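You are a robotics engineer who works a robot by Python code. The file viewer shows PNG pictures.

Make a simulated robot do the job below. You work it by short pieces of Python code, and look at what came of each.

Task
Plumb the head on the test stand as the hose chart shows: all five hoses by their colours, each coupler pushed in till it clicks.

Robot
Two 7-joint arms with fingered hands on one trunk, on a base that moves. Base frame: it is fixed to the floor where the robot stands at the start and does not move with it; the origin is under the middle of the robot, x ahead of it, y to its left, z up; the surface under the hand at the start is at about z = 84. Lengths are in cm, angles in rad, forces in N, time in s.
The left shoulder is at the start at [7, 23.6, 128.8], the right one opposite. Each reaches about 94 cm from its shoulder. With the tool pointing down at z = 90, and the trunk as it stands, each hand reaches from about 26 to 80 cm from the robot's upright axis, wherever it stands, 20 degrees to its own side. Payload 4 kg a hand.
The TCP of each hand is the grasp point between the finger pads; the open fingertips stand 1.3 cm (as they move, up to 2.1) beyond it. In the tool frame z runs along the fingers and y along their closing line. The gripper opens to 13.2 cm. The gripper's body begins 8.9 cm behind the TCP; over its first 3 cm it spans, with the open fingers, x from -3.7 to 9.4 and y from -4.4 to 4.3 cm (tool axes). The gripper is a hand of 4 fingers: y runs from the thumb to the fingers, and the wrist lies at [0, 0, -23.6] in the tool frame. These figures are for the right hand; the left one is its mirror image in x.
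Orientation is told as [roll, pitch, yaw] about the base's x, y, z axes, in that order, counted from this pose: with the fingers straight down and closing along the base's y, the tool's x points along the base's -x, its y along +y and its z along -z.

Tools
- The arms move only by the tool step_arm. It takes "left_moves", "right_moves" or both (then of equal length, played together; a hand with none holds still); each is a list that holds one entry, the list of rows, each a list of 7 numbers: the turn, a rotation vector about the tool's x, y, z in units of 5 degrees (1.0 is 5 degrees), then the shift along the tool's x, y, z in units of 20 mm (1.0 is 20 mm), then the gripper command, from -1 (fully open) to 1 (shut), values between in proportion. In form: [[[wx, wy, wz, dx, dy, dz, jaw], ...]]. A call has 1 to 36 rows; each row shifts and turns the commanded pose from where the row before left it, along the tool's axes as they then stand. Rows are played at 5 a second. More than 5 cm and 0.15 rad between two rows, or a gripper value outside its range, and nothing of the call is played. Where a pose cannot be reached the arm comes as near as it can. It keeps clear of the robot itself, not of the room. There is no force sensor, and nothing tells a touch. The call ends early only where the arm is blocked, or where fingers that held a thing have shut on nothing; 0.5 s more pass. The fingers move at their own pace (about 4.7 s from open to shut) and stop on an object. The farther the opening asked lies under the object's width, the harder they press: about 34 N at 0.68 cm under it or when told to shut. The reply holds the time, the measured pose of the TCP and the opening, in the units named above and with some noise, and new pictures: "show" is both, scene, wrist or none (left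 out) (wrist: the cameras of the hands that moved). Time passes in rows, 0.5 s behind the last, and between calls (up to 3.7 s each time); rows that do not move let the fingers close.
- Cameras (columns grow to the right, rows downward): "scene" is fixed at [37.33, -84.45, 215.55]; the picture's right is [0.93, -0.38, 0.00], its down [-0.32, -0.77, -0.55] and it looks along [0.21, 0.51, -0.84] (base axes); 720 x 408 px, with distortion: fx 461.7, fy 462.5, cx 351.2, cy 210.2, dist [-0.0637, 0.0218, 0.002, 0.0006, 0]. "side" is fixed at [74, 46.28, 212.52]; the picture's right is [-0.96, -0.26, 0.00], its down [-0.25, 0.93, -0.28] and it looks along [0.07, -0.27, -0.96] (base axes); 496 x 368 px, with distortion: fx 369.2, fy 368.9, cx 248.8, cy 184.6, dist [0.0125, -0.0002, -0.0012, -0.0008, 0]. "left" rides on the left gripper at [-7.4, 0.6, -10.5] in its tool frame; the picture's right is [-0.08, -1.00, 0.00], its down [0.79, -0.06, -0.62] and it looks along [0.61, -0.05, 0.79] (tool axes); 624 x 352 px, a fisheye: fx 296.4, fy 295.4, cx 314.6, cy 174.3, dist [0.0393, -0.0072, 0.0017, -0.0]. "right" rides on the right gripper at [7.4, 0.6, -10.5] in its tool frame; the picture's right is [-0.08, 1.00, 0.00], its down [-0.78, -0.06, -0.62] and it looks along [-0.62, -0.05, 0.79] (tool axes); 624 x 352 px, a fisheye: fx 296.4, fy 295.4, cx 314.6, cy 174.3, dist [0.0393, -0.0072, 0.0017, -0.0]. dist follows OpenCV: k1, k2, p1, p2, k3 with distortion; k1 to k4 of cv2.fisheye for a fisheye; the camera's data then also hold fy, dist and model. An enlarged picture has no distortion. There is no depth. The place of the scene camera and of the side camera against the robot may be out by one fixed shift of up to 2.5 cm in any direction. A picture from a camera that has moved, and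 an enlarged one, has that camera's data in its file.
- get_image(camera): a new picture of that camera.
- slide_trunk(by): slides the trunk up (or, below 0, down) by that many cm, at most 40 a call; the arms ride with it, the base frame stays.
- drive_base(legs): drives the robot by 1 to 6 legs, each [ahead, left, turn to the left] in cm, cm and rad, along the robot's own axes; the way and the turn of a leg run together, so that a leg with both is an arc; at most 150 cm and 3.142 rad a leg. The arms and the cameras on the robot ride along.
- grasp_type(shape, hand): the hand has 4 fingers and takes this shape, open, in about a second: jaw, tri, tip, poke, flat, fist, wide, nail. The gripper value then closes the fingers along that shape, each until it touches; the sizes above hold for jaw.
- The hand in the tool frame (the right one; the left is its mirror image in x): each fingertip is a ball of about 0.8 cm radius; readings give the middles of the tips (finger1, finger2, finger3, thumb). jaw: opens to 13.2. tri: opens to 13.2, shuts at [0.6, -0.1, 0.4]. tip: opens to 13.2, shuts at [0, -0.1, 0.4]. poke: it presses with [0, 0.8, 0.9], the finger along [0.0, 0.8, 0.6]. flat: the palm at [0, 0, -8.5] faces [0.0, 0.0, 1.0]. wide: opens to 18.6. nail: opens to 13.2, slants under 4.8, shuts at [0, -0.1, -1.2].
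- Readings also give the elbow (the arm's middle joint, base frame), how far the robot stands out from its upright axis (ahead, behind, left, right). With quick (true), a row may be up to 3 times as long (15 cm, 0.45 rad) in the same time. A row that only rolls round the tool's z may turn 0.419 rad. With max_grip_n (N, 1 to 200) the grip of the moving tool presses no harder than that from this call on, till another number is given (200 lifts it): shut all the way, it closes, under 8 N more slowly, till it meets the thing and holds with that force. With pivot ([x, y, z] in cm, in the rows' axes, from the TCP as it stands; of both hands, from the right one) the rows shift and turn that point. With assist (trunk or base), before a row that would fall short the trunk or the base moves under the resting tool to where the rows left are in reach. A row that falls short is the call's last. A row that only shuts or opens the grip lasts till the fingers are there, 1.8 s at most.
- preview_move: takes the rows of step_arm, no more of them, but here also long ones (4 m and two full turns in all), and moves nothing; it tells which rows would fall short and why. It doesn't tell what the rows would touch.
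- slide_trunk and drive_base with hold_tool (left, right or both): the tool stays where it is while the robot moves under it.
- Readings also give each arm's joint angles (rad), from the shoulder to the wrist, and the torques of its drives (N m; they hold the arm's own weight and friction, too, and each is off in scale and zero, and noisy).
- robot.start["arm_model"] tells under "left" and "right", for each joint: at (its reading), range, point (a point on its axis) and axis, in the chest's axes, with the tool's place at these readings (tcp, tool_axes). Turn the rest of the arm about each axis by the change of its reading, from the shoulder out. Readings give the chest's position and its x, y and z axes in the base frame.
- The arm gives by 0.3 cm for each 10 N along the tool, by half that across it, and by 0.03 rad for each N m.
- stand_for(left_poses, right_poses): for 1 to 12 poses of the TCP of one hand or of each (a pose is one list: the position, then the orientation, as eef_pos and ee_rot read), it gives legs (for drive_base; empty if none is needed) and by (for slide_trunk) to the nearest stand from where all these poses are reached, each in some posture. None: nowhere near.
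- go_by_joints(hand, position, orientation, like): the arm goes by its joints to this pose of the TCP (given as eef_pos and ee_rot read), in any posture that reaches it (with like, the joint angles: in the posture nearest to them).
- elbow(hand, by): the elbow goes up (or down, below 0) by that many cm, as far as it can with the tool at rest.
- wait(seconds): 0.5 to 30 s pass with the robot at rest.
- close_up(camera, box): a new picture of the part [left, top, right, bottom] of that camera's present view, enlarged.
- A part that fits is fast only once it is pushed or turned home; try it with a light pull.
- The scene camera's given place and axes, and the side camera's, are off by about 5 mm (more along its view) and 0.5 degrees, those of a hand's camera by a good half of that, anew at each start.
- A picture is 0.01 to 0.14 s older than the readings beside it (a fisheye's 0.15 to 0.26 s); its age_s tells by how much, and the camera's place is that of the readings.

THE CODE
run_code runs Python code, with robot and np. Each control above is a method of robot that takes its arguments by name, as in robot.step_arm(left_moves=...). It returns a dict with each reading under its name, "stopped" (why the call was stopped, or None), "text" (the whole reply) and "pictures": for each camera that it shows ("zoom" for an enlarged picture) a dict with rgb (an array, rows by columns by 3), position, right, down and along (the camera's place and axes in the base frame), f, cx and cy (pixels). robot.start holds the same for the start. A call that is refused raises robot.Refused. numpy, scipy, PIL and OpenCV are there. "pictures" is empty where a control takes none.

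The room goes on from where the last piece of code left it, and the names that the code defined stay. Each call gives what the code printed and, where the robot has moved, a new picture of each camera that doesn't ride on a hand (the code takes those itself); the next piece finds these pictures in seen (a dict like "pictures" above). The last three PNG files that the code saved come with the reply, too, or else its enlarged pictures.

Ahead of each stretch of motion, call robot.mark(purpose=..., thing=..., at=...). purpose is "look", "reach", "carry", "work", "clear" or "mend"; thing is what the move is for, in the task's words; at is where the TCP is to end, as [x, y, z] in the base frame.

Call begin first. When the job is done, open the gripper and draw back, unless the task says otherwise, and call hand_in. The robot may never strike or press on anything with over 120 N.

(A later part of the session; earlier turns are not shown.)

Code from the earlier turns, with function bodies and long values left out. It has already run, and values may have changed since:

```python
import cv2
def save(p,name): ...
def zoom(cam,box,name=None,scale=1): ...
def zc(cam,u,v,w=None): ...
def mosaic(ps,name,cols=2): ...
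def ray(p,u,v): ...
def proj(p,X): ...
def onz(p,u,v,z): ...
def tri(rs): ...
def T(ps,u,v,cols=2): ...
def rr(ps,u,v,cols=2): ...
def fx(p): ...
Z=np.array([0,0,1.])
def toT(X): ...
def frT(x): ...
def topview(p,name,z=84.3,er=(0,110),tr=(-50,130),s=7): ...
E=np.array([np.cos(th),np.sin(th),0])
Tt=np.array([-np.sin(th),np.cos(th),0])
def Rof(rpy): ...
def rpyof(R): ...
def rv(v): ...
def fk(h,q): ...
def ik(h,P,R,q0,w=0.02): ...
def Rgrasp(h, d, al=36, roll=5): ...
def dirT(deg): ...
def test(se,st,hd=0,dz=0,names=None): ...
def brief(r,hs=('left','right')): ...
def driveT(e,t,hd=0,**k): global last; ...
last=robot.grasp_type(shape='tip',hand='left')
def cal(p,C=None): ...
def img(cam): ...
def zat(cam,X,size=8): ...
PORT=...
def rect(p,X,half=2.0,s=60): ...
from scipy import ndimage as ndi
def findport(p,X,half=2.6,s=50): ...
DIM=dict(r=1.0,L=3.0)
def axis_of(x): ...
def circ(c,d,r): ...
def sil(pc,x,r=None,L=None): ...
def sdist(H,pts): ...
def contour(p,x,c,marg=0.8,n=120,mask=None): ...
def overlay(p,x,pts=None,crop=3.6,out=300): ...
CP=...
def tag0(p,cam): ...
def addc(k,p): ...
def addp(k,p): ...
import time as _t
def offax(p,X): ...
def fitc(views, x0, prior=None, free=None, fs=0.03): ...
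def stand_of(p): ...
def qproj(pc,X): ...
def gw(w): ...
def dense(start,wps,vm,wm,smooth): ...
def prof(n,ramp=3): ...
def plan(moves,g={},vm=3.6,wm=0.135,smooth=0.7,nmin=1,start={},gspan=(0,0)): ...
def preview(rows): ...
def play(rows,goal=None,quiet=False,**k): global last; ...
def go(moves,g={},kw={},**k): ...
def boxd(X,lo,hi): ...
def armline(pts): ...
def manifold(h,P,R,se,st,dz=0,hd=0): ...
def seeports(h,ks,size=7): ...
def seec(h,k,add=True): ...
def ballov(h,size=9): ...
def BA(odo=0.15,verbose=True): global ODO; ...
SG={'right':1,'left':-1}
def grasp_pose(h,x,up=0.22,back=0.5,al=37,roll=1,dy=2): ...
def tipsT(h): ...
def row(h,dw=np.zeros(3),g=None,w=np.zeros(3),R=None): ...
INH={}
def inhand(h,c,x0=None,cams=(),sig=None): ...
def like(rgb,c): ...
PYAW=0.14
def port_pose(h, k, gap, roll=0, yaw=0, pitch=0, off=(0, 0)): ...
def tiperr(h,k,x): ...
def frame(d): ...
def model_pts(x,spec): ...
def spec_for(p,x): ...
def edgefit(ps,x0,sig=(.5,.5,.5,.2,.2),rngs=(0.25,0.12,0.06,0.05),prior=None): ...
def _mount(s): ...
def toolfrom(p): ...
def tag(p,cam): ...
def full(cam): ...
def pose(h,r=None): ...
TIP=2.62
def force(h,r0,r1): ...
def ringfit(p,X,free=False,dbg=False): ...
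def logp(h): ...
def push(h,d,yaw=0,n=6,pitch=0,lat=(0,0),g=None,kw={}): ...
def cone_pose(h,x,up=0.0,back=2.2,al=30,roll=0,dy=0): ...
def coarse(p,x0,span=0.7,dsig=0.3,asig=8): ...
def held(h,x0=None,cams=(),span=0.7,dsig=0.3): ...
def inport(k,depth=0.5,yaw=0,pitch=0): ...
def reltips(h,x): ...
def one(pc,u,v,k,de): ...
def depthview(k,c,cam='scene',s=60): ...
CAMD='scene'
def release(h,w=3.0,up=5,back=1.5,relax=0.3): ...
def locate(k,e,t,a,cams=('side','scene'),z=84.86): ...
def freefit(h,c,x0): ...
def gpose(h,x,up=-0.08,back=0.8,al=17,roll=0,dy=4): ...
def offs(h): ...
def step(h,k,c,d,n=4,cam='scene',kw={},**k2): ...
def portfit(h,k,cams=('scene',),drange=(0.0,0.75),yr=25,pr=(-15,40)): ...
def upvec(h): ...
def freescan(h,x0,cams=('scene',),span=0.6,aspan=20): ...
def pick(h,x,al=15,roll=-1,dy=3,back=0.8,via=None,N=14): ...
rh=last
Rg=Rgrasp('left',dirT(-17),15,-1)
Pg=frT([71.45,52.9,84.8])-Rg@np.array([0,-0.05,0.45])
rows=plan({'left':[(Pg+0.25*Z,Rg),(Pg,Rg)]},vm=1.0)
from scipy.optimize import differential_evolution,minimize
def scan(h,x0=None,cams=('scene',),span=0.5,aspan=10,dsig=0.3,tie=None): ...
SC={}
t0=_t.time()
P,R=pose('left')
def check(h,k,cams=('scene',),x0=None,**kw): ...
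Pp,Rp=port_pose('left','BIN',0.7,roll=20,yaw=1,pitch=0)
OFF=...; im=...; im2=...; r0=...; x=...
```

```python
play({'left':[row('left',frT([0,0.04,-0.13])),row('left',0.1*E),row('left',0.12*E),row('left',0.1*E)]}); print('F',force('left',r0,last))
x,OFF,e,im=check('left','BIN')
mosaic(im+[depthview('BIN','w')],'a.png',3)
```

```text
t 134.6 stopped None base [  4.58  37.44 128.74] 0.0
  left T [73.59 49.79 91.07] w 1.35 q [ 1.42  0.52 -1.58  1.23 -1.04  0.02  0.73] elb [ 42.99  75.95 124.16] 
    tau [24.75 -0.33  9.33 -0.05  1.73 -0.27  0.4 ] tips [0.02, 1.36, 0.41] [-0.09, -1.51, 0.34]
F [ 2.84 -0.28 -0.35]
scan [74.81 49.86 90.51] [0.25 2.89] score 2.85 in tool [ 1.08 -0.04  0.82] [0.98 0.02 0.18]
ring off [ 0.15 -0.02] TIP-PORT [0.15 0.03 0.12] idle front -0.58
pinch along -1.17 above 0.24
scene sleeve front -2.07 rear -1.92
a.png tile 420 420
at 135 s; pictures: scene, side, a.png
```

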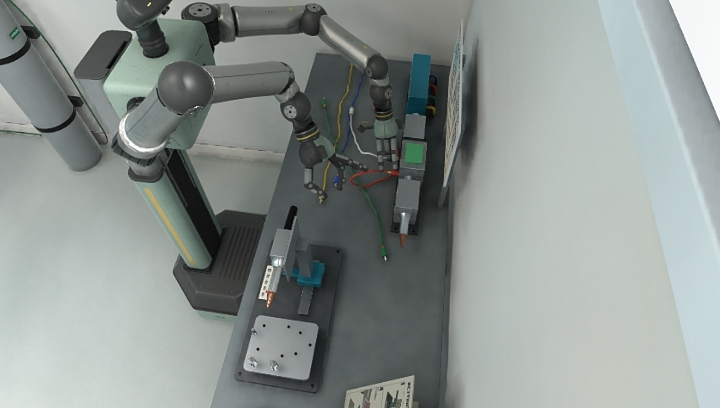

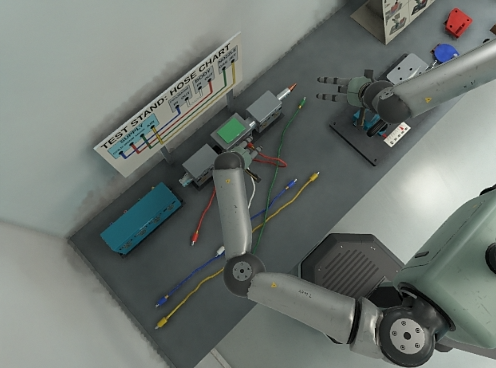

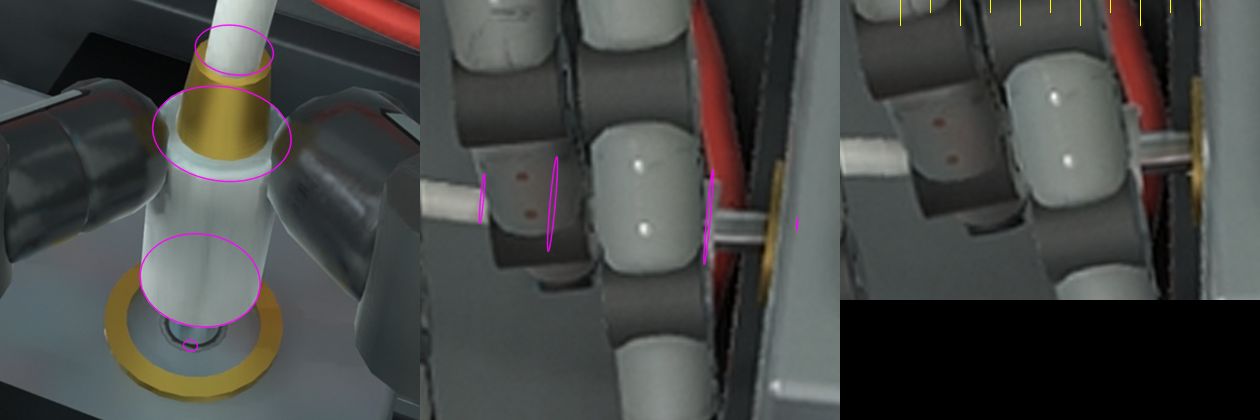

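```python
D_=[]
def nudge(h,k,c,dv,n=2,g=1,**kw):
    play({h:[row(h,frT(dv)/n,g=g)]*n},quiet=True,**kw); F=force(h,r0,last); print('t',last['time'],'F',F,'w',last[h+'_width'],last[h+'_fingertips'][1],last[h+'_fingertips'][3])
    x,OFF,e,im=check(h,k,cams=()); D_.extend([im[0],depthview(k,c,CAMD)]); return x,e,F
x,e,F=nudge('left','BIN','w',[0.2,0,0.2],max_grip_n=22)
mosaic(D_,'a.png',2)
```

```text
t 135.3 F [4.49 0.22 0.32] w 1.23 [0.03, 1.14, 0.45] [-0.04, -1.41, 0.33]
scan [74.91 49.91 90.58] [-0.6   2.08] score 2.89 in tool [ 1.04 -0.06  0.81] [0.98 0.02 0.19]
ring off [0.18 0.05] TIP-PORT [0.25 0.01 0.08] idle front -0.46
pinch along -1.11 above 0.21
scene sleeve front -1.93 rear -1.92
a.png tile 420 420
at 135 s; pictures: scene, side, a.png
```

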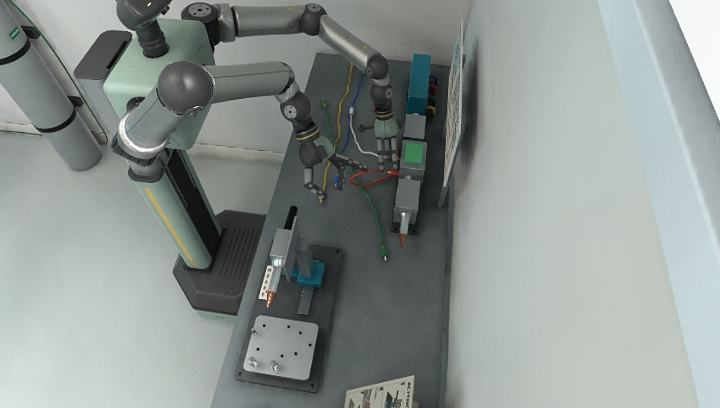

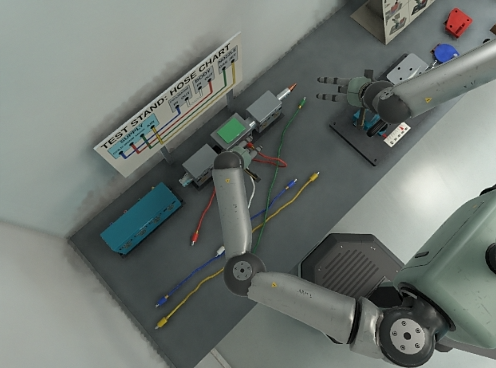

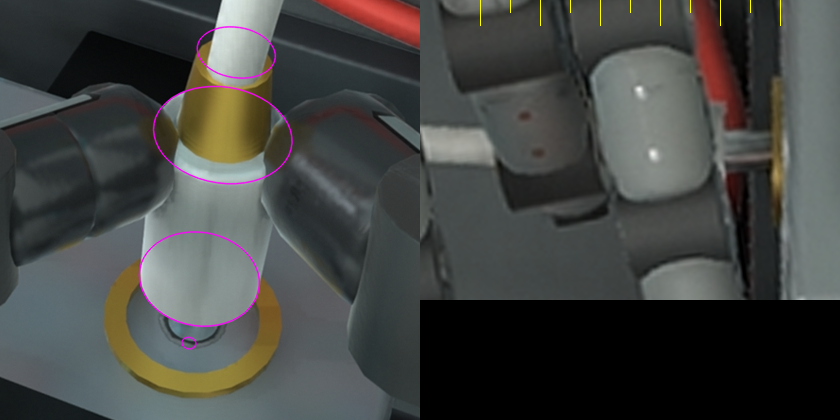

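```python
D_=[]
x,e,F=nudge('left','BIN','w',[0.3,0,0.12])
mosaic(D_,'a.png',2)
```

```text
t 135.9 F [4.89 0.16 0.81] w 1.22 [0.03, 1.14, 0.45] [-0.04, -1.41, 0.33]
scan [75.27 49.68 90.5 ] [-0.95  0.69] score 2.82 in tool [ 1.1  -0.05  0.94] [0.98 0.02 0.22]
ring off [-0.06 -0.06] TIP-PORT [0.61 0.01 0.05] idle front -0.15
pinch along -1.2 above 0.29
scene sleeve front -1.53 rear -2.2
a.png tile 420 420
at 136 s; pictures: scene, side, a.png
```

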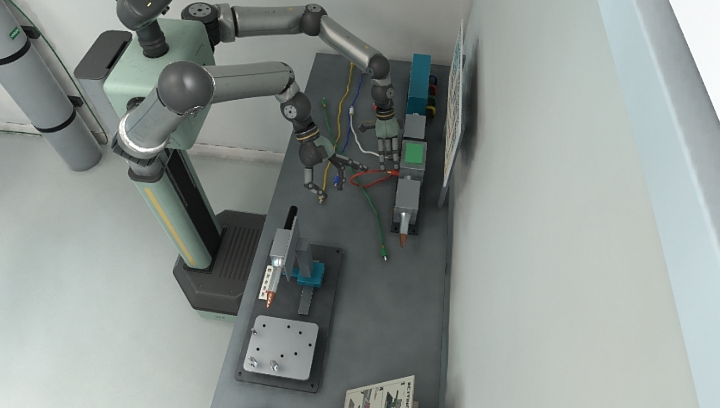

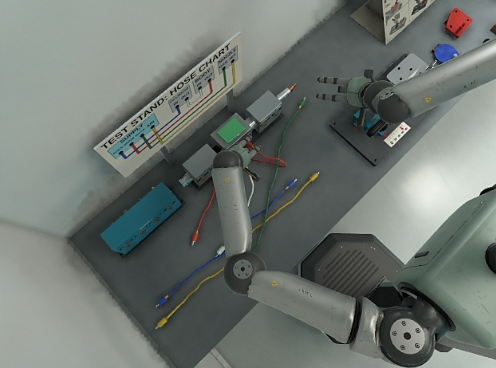

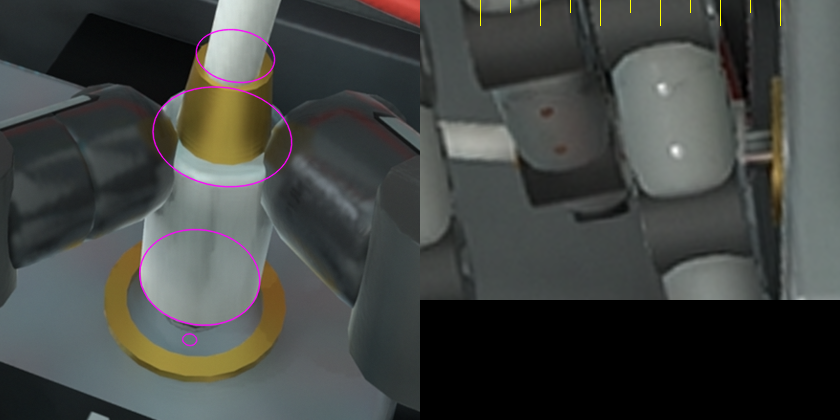

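```python
def press(h,k,c,d,yaw=0,pitch=0,lat=(0,0),n=3,look=True,**kw):
    P,R=pose(h); piv=P+R@np.array([0,-0.1,0.4])+0.8*E; Q=rv(Z*np.radians(yaw*SG[h]))@rv(-Tt*np.radians(pitch))
    rows=plan({h:[(piv+Q@(P-piv)+d*dirT(PYAW)+lat[0]*Tt+lat[1]*Z,Q@R)]},{h:1},nmin=n)
    play(rows,quiet=True,**kw); F=force(h,r0,last); print('t',last['time'],'F',F,'w',last[h+'_width'],last[h+'_fingertips'][1],last[h+'_fingertips'][3])
    if not look: D_.append(depthview(k,c,CAMD)); return None,None,F
    x,OFF,e,im=check(h,k,cams=()); D_.extend([im[0],depthview(k,c,CAMD)]); return x,e,F
D_=[]
x,e,F=press('left','BIN','w',0.5,yaw=4.5,n=3)
if SC['left']>2.3 and offs('left')[1]<0.4: x,e,F=press('left','BIN','w',0.7,yaw=1,n=3)
mosaic(D_,'a.png',2)
```

```text
t 137.0 F [11.53 -0.74  0.78] w 1.22 [0.03, 1.14, 0.45] [-0.04, -1.41, 0.33]
scan [75.37 49.88 90.44] [-2.76  0.39] score 2.72 in tool [ 1.07 -0.1   0.91] [ 0.98 -0.02  0.2 ]
ring off [ 0.03 -0.2 ] TIP-PORT [0.71 0.03 0.11] idle front -0.52
pinch along -1.16 above 0.3
scene sleeve front -1.77 rear -2.43
pinch along -1.16 above 0.3
t 137.8 F [14.29 -0.13  0.83] w 1.23 [0.03, 1.14, 0.45] [-0.04, -1.41, 0.33]
scan [76.12 49.67 90.49] [-0.98  3.15] score 2.73 in tool [ 1.06 -0.11  0.84] [ 0.99 -0.05  0.13]
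ring off [-0.06  0.05] TIP-PORT [ 1.46 -0.    0.04] idle front 0.14
pinch along -1.12 above 0.31
scene sleeve front -1.22 rear -1.92
a.png tile 420 420
at 138 s; pictures: scene, side, a.png
```

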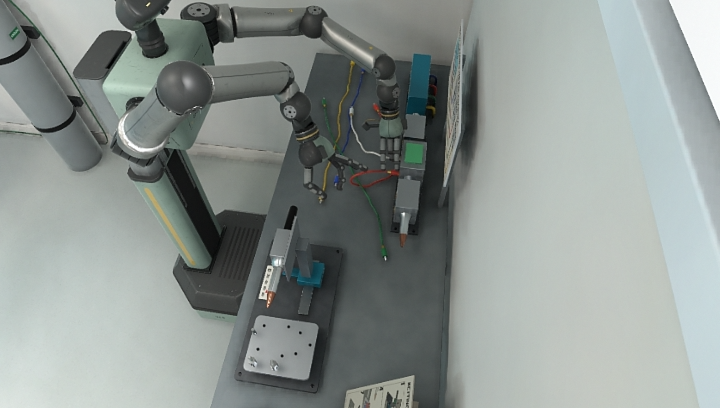

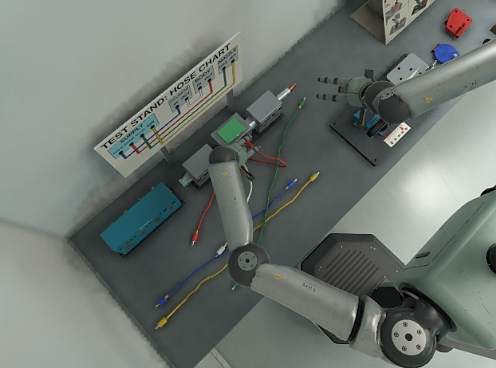

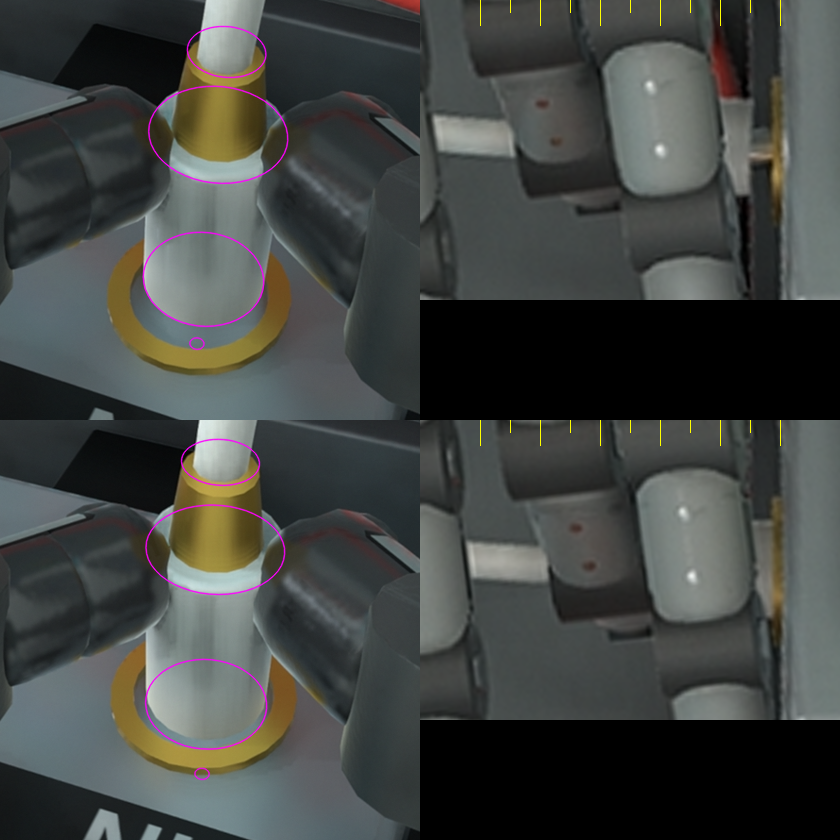

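```python
def seatview(h,k):
    p=zat(h,PORT[k]-0.8*E,5); o=ringfit(p,PORT[k]); o=np.zeros(3) if o is None else o
    return rect(cal(p),PORT[k]+o,1.75,120)[0]
D_=[]; S_=[seatview('left','BIN')]
press('left','BIN','w',0.25,n=2,look=False); S_.append(seatview('left','BIN'))
press('left','BIN','w',-1.35,n=5,look=False); S_.append(seatview('left','BIN'))
mosaic(S_+D_,'a.png',3)
```

```text
t 138.6 F [12.83 -0.78 -3.68] w 1.15 [-0.02, 1.06, 0.31] [-0.01, -1.06, 0.09]
scene sleeve front -0.9 rear -1.92
t 139.9 F [-3.19 -0.86 -2.48] w 1.07 [-0.03, 0.92, 0.23] [-0.03, -1.23, 0.21]
scene sleeve front -1.52 rear -2.32
a.png tile 420 420
at 140 s; pictures: scene, side, a.png
```

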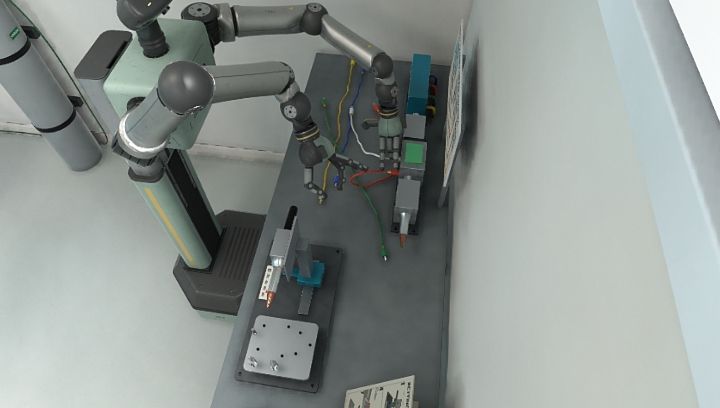

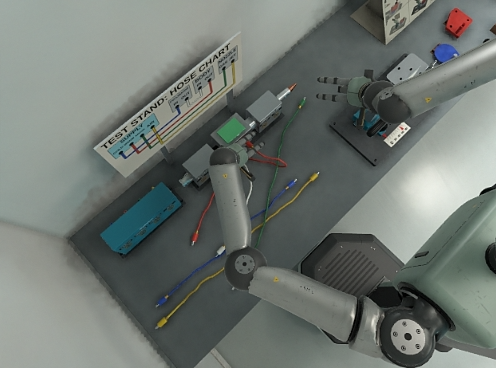

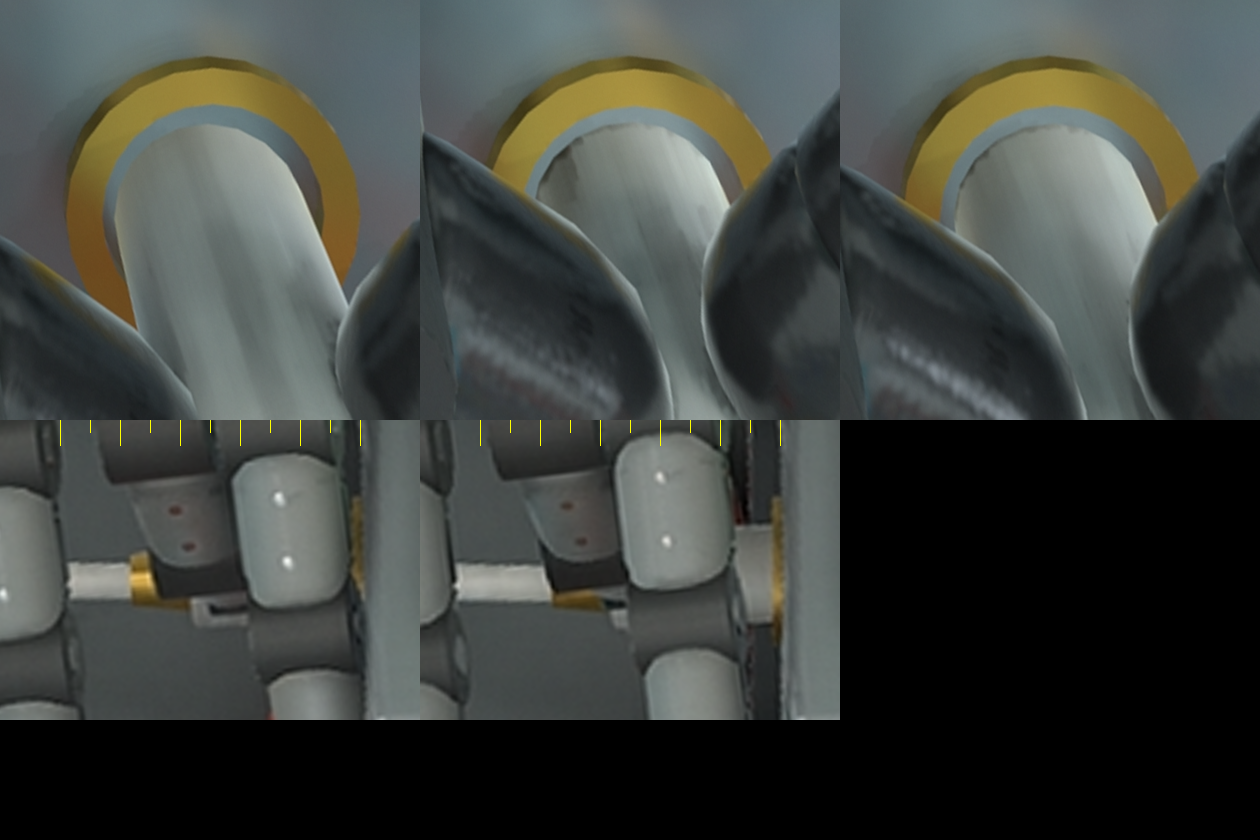

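```python
robot.mark(purpose='clear',thing='white hose coupler',at=(pose('left')[0]+frT([-3,2,7])).tolist())
def release(h,w=3.2,dv=(-3,0,7),relax=0.2):
    g=gw(w); rows=[row(h,relax*E,g=g),row(h,-0.1*E,g=g),row(h,-0.25*E+0.05*Z,g=g)]
    v=prof(5,2); v/=v.sum(); rows+=[row(h,frT(dv)*f,g=g) for f in v]; return play({h:rows})
release('left',dv=(-3,2.5,7))
mosaic([depthview('BIN','w'),seatview('left','BIN'),depthview('BOUT','r')],'a.png',3)
save(zat('scene',frT([60,68,86]),45),'b.png')
topview(cal(zat('side',frT([63,60,85]),120)),'c.png',z=84.6,er=(35,90),tr=(5,115),s=11)
```

```text
t 141.9 stopped None base [  4.58  37.44 128.95] 0.0
  left T [71.28 52.56 98.49] w 3.16 q [ 1.54  0.64 -1.56  1.38 -1.17  0.11  0.7 ] elb [ 41.4   79.31 128.18] 
    tau [22.7  -0.86  8.96 -0.05  0.84  0.21  0.35] tips [-0.06, 2.43, 0.51] [0.0, -2.56, 0.39]
scene sleeve front -0.18 rear -2.85
scene sleeve front -0.15 rear -2.82
a.png tile 420 420
at 142 s; pictures: scene, side, a.png, b.png, c.png
```

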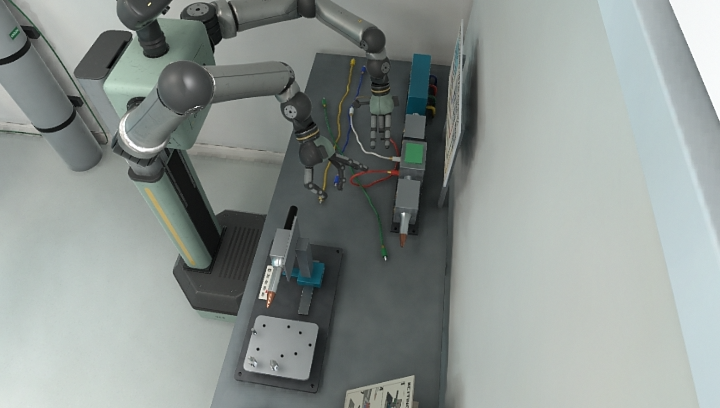

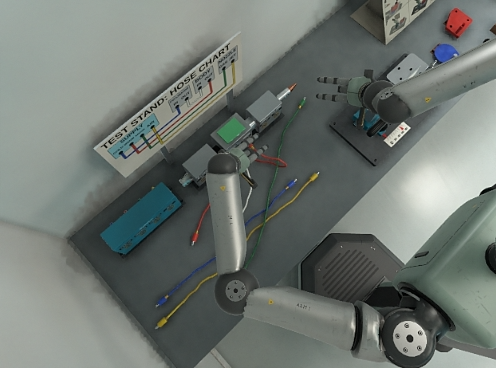

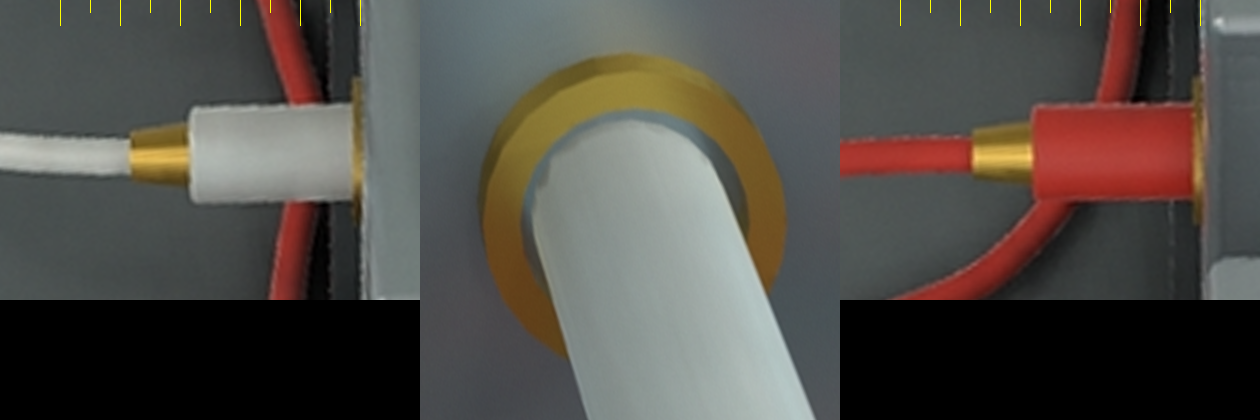

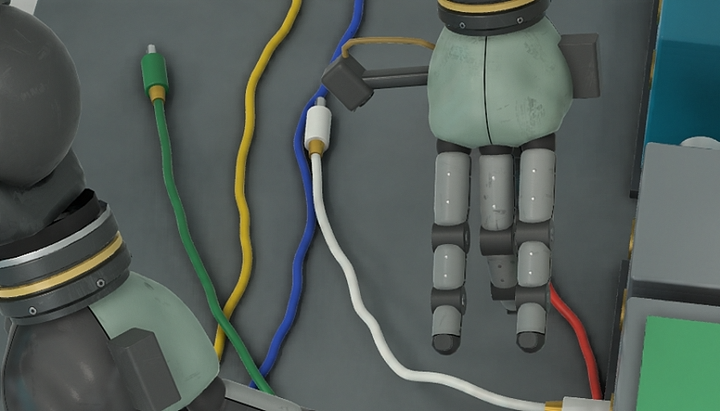

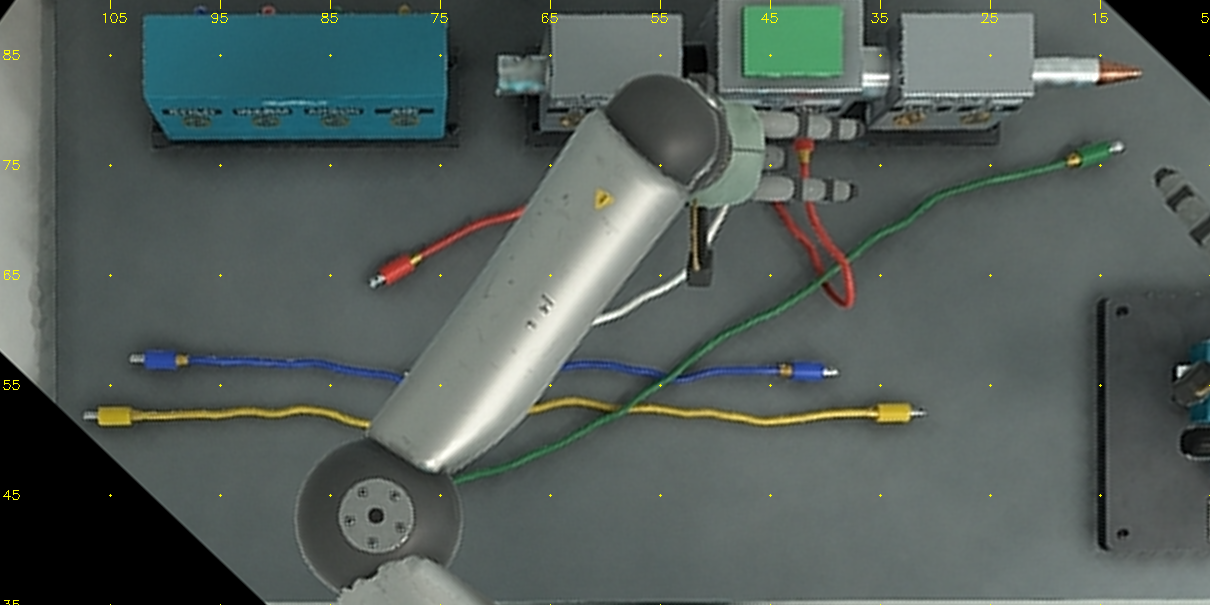

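```python
ims=locate('wL',56,75.7,90,('scene',)); x=CP['wL']
Pg,Rg=gpose('left',x,al=12,roll=0,dy=2,back=1.0); P,R=pose('left')
mv={'left':[(frT([62,67,98]),Rgrasp('left',dirT(50),12,8)),(Pg+6*Z,Rg),(Pg+2.6*Z,Rg)]}
rows=plan(mv,{'left':gw(3.6)}); r=preview(rows)
rows2=plan({'left':mv['left']+[(Pg+1.8*E,Rg)]}); r2=preview(rows2)
if 'every row is in reach' in r2['text']:
    robot.mark(purpose='reach',thing='white hose coupler',at=(Pg+1.6*E).tolist())
    play(rows,{h:w[-1] for h,w in mv.items()}); rh=last
    x,im=scan('left',x); reltips('left',x); print(tipsT('left')); ims+=im
    mosaic([img('left'),zat('left',x[:3],10)],'b.png')
mosaic(ims,'a.png',3)
```

```text
wL [56.08 75.49 84.86] [95.67 -0.19] 28.1
17 rows: every row is in reach
left fingertips at the last pose, as now bent (base frame): [[94.2, 28.1, 88.0], [88.8, 33.8, 87.2], [96.3, 32.0, 89.1], [84.3, 36.0, 87.3]]
17 rows: every row is in reach
left fingertips at the last pose, as now bent (base frame): [[95.7, 27.2, 85.4], [90.3, 32.9, 84.6], [97.8, 31.1, 86.5], [85.8, 35.1, 84.7]]
t 145.7 stopped None base [  4.58  37.44 128.95] 0.0
  left T [56.36 74.48 87.7 ] w 3.54 q [ 1.71  0.81 -2.12  1.68 -1.29 -0.08  2.49] elb [ 37.29  84.72 130.92] 
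    tau [18.95 -1.33  7.33 -0.5  -0.14 -0.29  0.33] tips [-0.01, 2.61, 0.54] [0.03, -2.63, 0.4]
  err left [-0.08 -0.01 -0.11] [ 0.08  0.19 -0.11]
scan [56.05 75.39 84.76] [95.13  1.6 ] score 2.83 in tool [ 0.35 -0.02  3.09] [ 0.98 -0.03  0.18]
tips rel (along,left,up) finger [-0.89 -2.62  2.43] thumb [-0.73  2.62  2.59]
[[66.16 72.62 88.04]
 [58.75 74.66 87.17]
 [66.21 77.08 89.36]
 [53.52 74.35 87.33]]
b.png tile 624 624
a.png tile 420 420
at 146 s; pictures: scene, side, b.png, a.png
```

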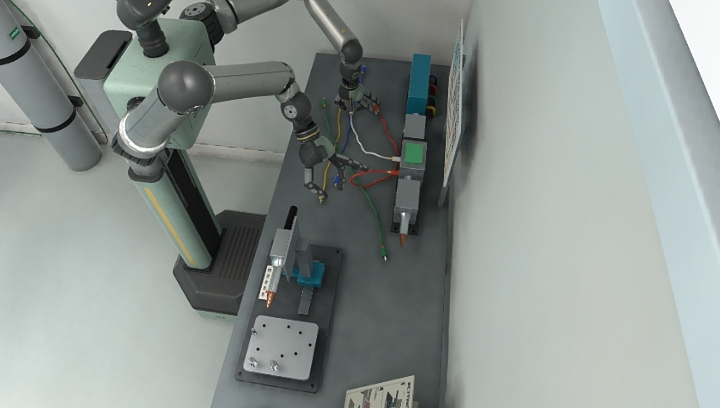

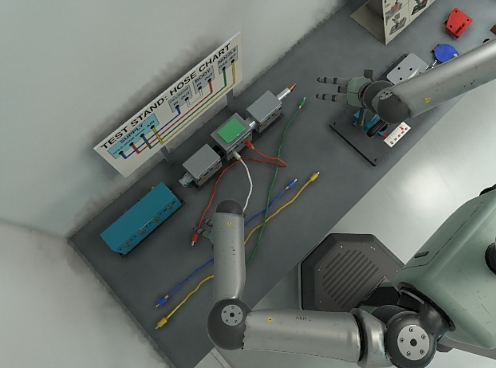

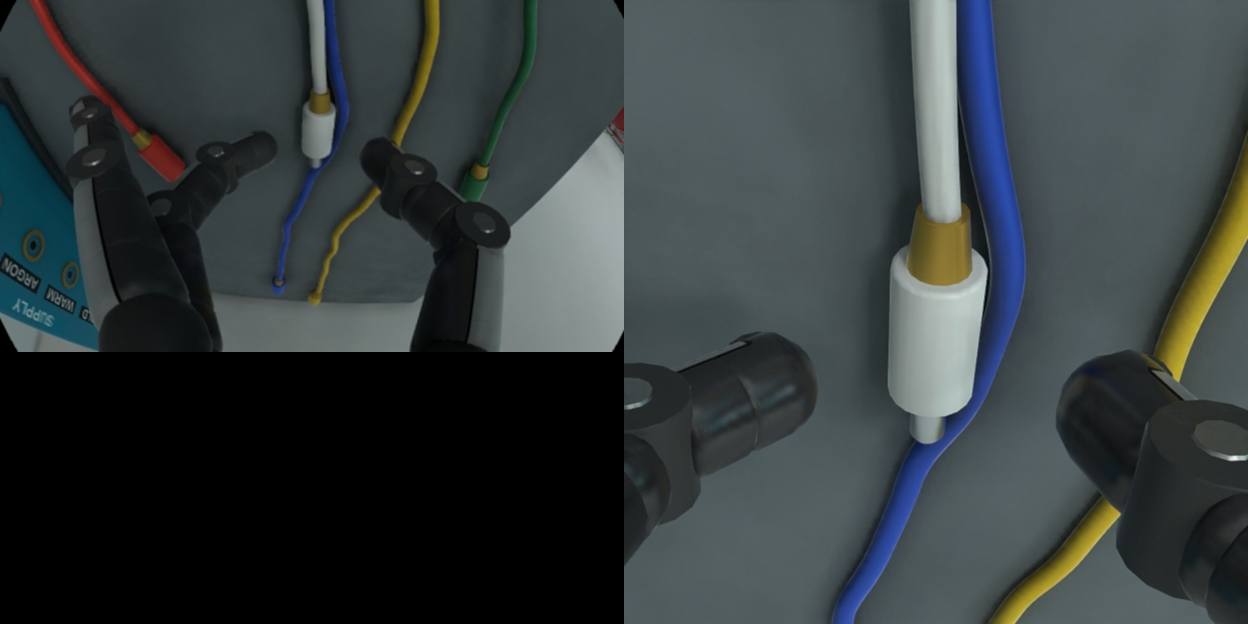

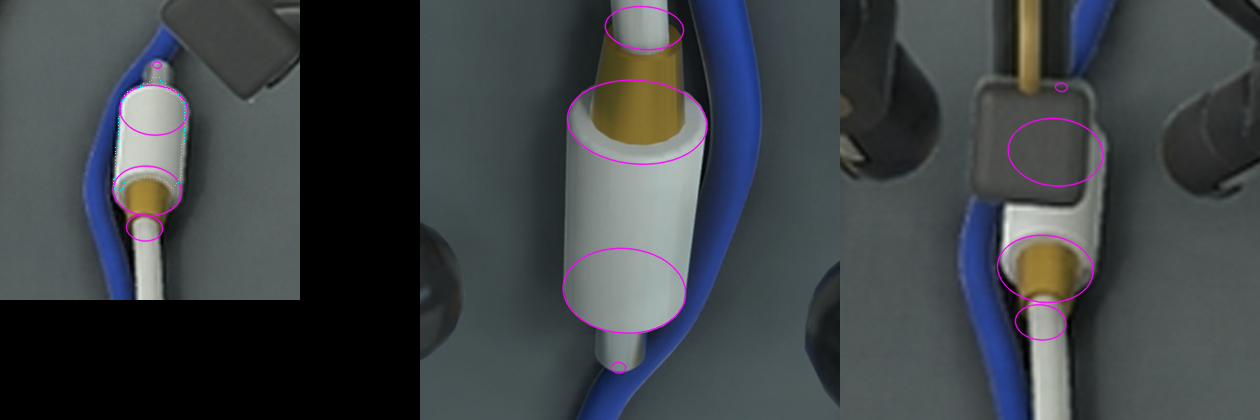

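```python
x[2]=84.86; x[4]=0; l_,_=frame(axis_of(x)); xs=x.copy(); xs[3]-=np.radians(5)
P1,R1=gpose('left',x,up=0.95,al=12,roll=0,dy=2,back=0.7); P2_,R2=gpose('left',xs,up=0.1,al=12,roll=-1,dy=2,back=0.7)
go({'left':[(P1,R1),(P1-1.9*l_,R1),(P2_-2.5*l_,R2)]},{'left':gw(2.8)},vm=0.8,smooth=0.4); print('F',force('left',rh,last))
xs[:3]-=2.2*l_
x,im=scan('left',xs,span=0.9,aspan=12); reltips('left',x)
mosaic(im,'a.png',2); mosaic([img('left'),zat('left',x[:3],10)],'b.png')
```

```text
t 147.6 stopped None base [  4.58  37.44 128.92] 0.0
  left T [58.72 74.94 85.51] w 2.82 q [ 1.68  0.75 -2.16  1.56 -1.21 -0.06  2.34] elb [ 38.52  83.22 130.12] 
    tau [19.24 -0.81  6.44 -0.98 -0.14 -0.09  0.34] tips [-0.04, 2.03, 0.5] [-0.03, -2.27, 0.36]
  err left [ 0.14 -0.02  0.05] [-0.21 -0.2   0.14]
F [-0.17  0.51 -0.19]
scan [58.06 74.33 84.75] [91.78  1.51] score 2.78 in tool [-0.62 -0.65  0.59] [ 0.98 -0.06  0.18]
tips rel (along,left,up) finger [ 0.39 -2.72  0.16] thumb [0.64 1.57 0.35]
a.png tile 420 420
b.png tile 624 624
at 148 s; pictures: scene, side, a.png, b.png
```

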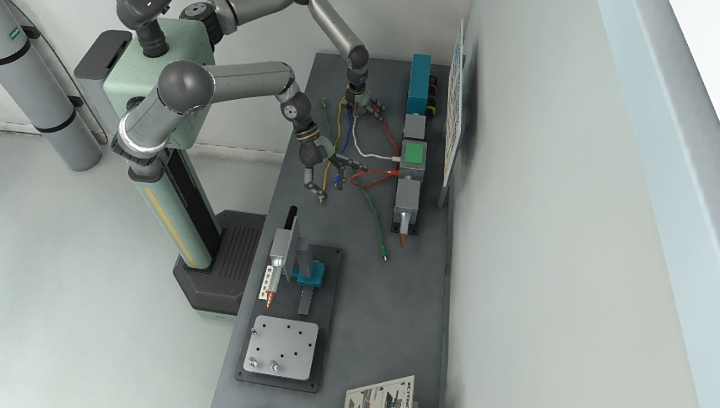

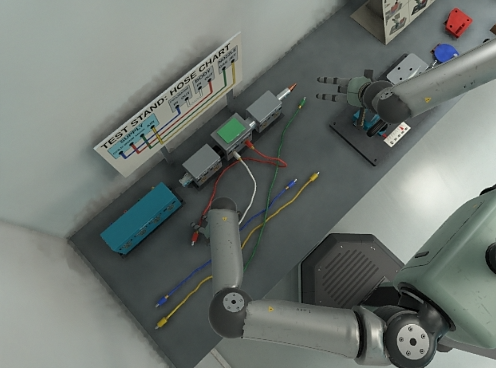

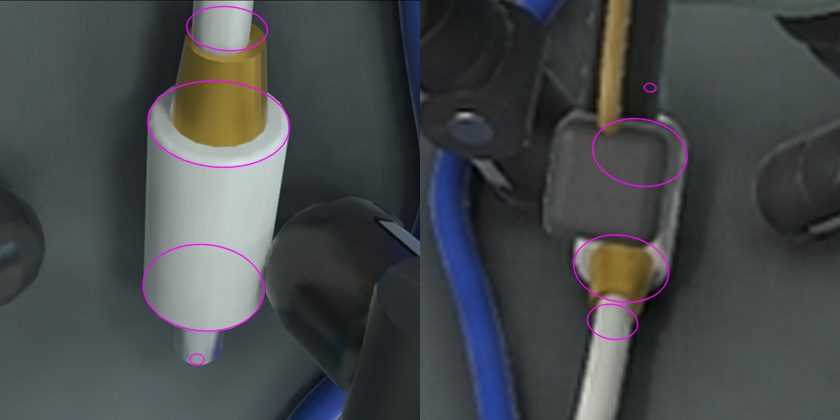

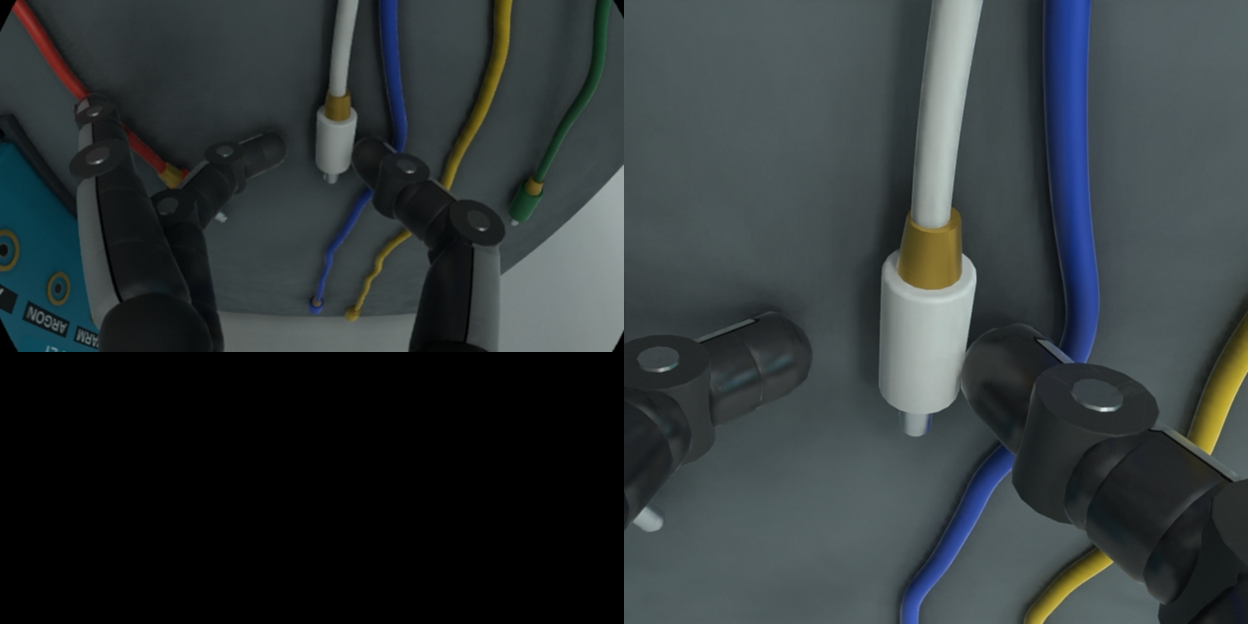

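```python
x[4]=0; d=axis_of(x); l_,_=frame(d); P,R=pose('left')
go({'left':[(P-1.7*d+0.25*l_-0.1*Z,R)]},vm=0.8); print('F',force('left',rh,last))
x,im=scan('left',x,span=0.8,aspan=10); reltips('left',x)
mosaic(im,'a.png',2)
```

```text
t 149.1 stopped None base [  4.58  37.44 128.91] 0.0
  left T [58.64 73.35 85.52] w 2.77 q [ 1.67  0.73 -2.15  1.57 -1.22 -0.07  2.38] elb [ 39.22  82.66 129.85] 
    tau [17.16 -2.36  6.81 -0.15  0.47  0.25  0.34] tips [-0.04, 2.03, 0.5] [-0.01, -2.39, 0.3]
  err left [0.03 0.23 0.15] [ 0.02 -0.21  0.11]
F [-0.08 -1.89 -4.01]
scan [57.98 74.3  84.84] [92.61  1.37] score 2.8 in tool [ 0.8  -0.61  0.85] [ 0.98 -0.07  0.18]
tips rel (along,left,up) finger [-1.09 -2.57  0.17] thumb [-0.77  1.84  0.41]
a.png tile 420 420
at 149 s; pictures: scene, side, a.png
```

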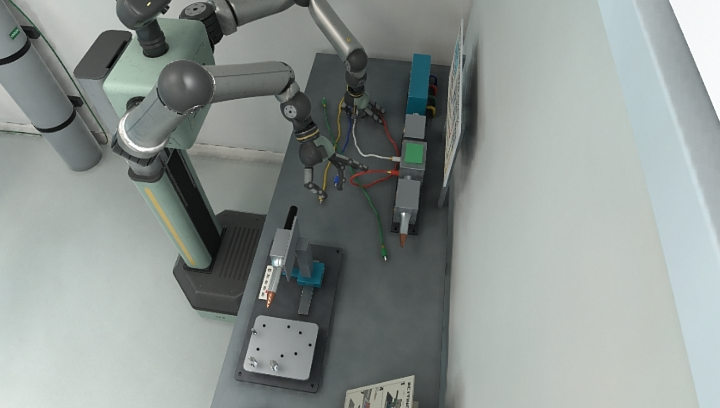

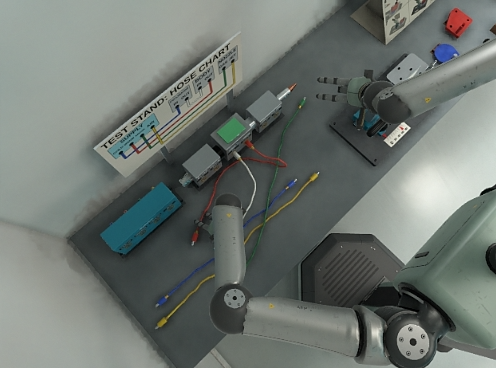

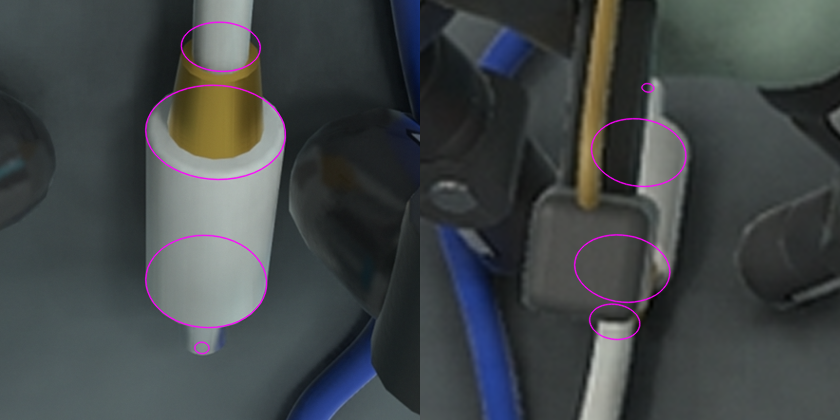

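```python
print(last['text'][:1500])
save(img('left'),'l.png')
```

```text
time: 149.1
left_eef_pos: [88.04, 32.67, 85.52]
left_ee_rot: [-0.01, 0.209, -2.144]
left_width: 2.77
left_shape: tip
left_fingertips: [[-2.27, 9.58, -0.66], [-0.04, 2.03, 0.5], [2.28, 9.89, -0.91], [-0.01, -2.39, 0.3]]
left_joint angles: [1.67, 0.726, -2.145, 1.571, -1.22, -0.066, 2.379]
left_joint torques: [17.16, -2.36, 6.81, -0.15, 0.47, 0.25, 0.34]
left_elbow: [76.19, 50.65, 129.85]
right_eef_pos: [59.86, -17.13, 114.81]
right_ee_rot: [0.003, -0.627, -1.324]
right_width: 3.09
right_shape: tip
right_fingertips: [[2.37, 10.15, -1.19], [-0.05, 2.43, 0.6], [-2.3, 10.29, -1.23], [0.02, -2.55, 0.26]]
right_joint angles: [2.482, 0.26, -2.313, 2.049, -1.274, 0.147, 2.297]
right_joint torques: [16.87, 0.82, 4.22, -5.53, -0.62, -0.55, 0.28]
right_elbow: [33.08, -11.49, 154.49]
left joints allow a turn about the tool's z of: [5.411, -0.698]
trunk travel left (down, up): [-76.7, 17.3]
robot x, y, heading: [23.21, 29.73, -0.541]
stands out: [65.2, 28.8, 53.1, 37.5]
chest position: [23.85, 29.65, 128.91]
chest axes: [[0.8593, -0.5115, -0.0032], [0.5115, 0.8593, -0.0007], [0.0031, -0.001, 1.0]]
at 149 s; pictures: l.png
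```

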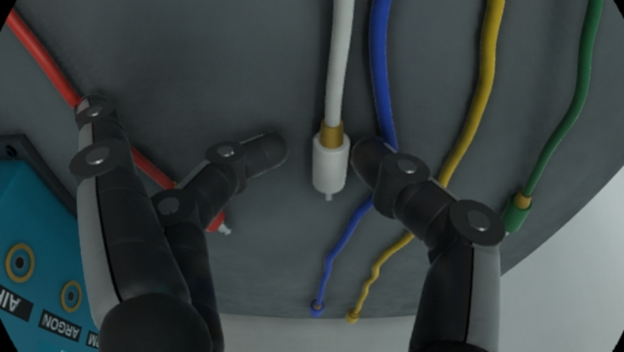

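```python
h='left'
robot.mark(purpose='reach',thing='white hose, free coupler',at=[float(v) for v in pose(h)[0]])
play({h:[row(h,g=1)]*2},max_grip_n=14)
x,ims=scan(h,x,cams=('side',),span=0.8)
offs(h); reltips(h,x); print(tipsT(h))
mosaic(ims,'m.png',2); save(img('left'),'l.png')
```

```text
t 151.0 stopped None base [  4.58  37.44 128.84] 0.0
  left T [58.61 73.13 85.45] w 1.28 q [ 1.67  0.72 -2.14  1.57 -1.22 -0.06  2.38] elb [ 39.28  82.46 129.94] 
    tau [18.48 -1.63  6.6  -1.22  0.37 -0.35  0.41] tips [0.06, 1.24, 0.36] [0.0, -1.56, 0.32]
scan [58.34 74.28 84.8 ] [91.32  1.37] score 2.68 in tool [ 0.96 -0.18  0.83] [ 0.98 -0.05  0.18]
pinch along -1.0 above 0.31
tips rel (along,left,up) finger [-1.04 -1.37  0.28] thumb [-0.96  1.42  0.35]
[[67.15 70.62 84.79]
 [59.74 73.26 85.06]
 [67.15 75.08 85.66]
 [56.94 73.28 85.13]]
m.png tile 420 420
at 151 s; pictures: scene, side, m.png, l.png
```

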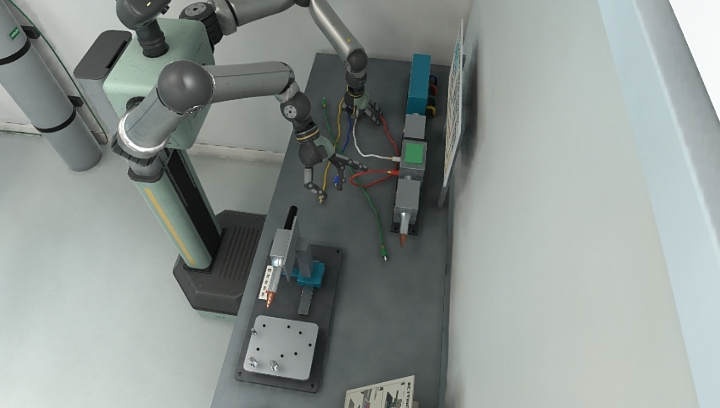

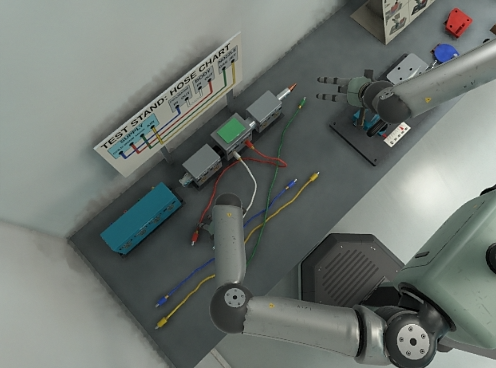

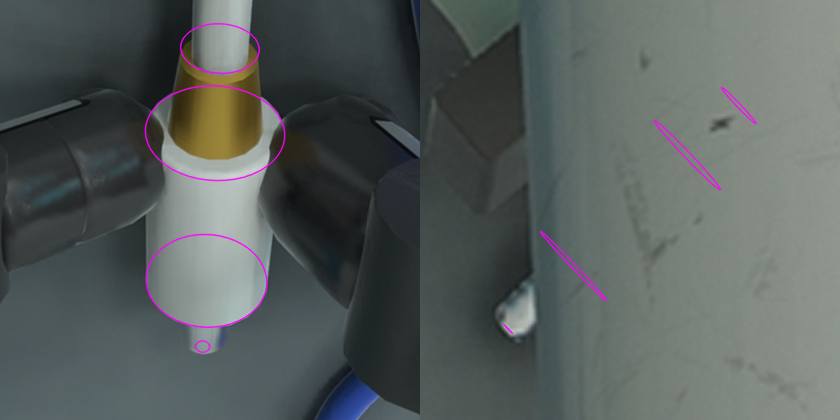

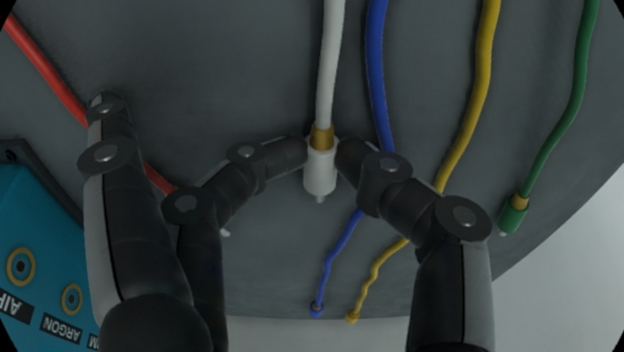

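```python
def cpose(h,e,t,z,yaw,roll=0,pitch=0):
    # tool pose that puts the held coupler's centre at (e,t,z), heading yaw (bench deg)
    P,R=port_pose(h,'BIN',0,roll,yaw=(yaw-PYAW)*SG[h],pitch=pitch); return frT([e,t,z])-R@INH[h][0],R
print(SG)
P,R=pose(h)
W=[(P+2.5*Z,R),cpose(h,61,69,91,65,10),cpose(h,66,61.5,91.8,25,20),port_pose(h,'COUT',3.0,22,yaw=1,off=(0,0.5)),port_pose(h,'COUT',0.9,22,yaw=1)]
for p_,r_ in W: print(toT(p_), toT(p_+np.array(last[h+'_fingertips'])@r_.T)[[0,2]].round(1).tolist())
rows=plan({h:W},{h:1},vm=2.6,wm=0.12); preview(rows);
```

```text
{'right': 1, 'left': -1}
[58.5  73.16 87.92] [[67.2, 70.6, 87.3], [67.2, 75.1, 88.2]]
[60.54 68.   91.66] [[67.1, 61.9, 92.7], [69.0, 66.0, 93.5]]
[64.96 61.13 92.45] [[65.9, 52.5, 95.0], [69.9, 54.6, 95.7]]
[70.52 57.97 91.7 ] [[67.6, 49.9, 94.5], [72.1, 50.0, 95.3]]
[72.62 57.98 91.2 ] [[69.7, 49.9, 94.0], [74.2, 50.0, 94.8]]
18 rows: every row is in reach
left fingertips at the last pose, as now bent (base frame): [[85.4, 6.8, 93.9], [91.4, 11.1, 91.2], [89.3, 4.5, 94.7], [92.8, 13.2, 90.3]]
at 151 s; pictures: scene, side
```

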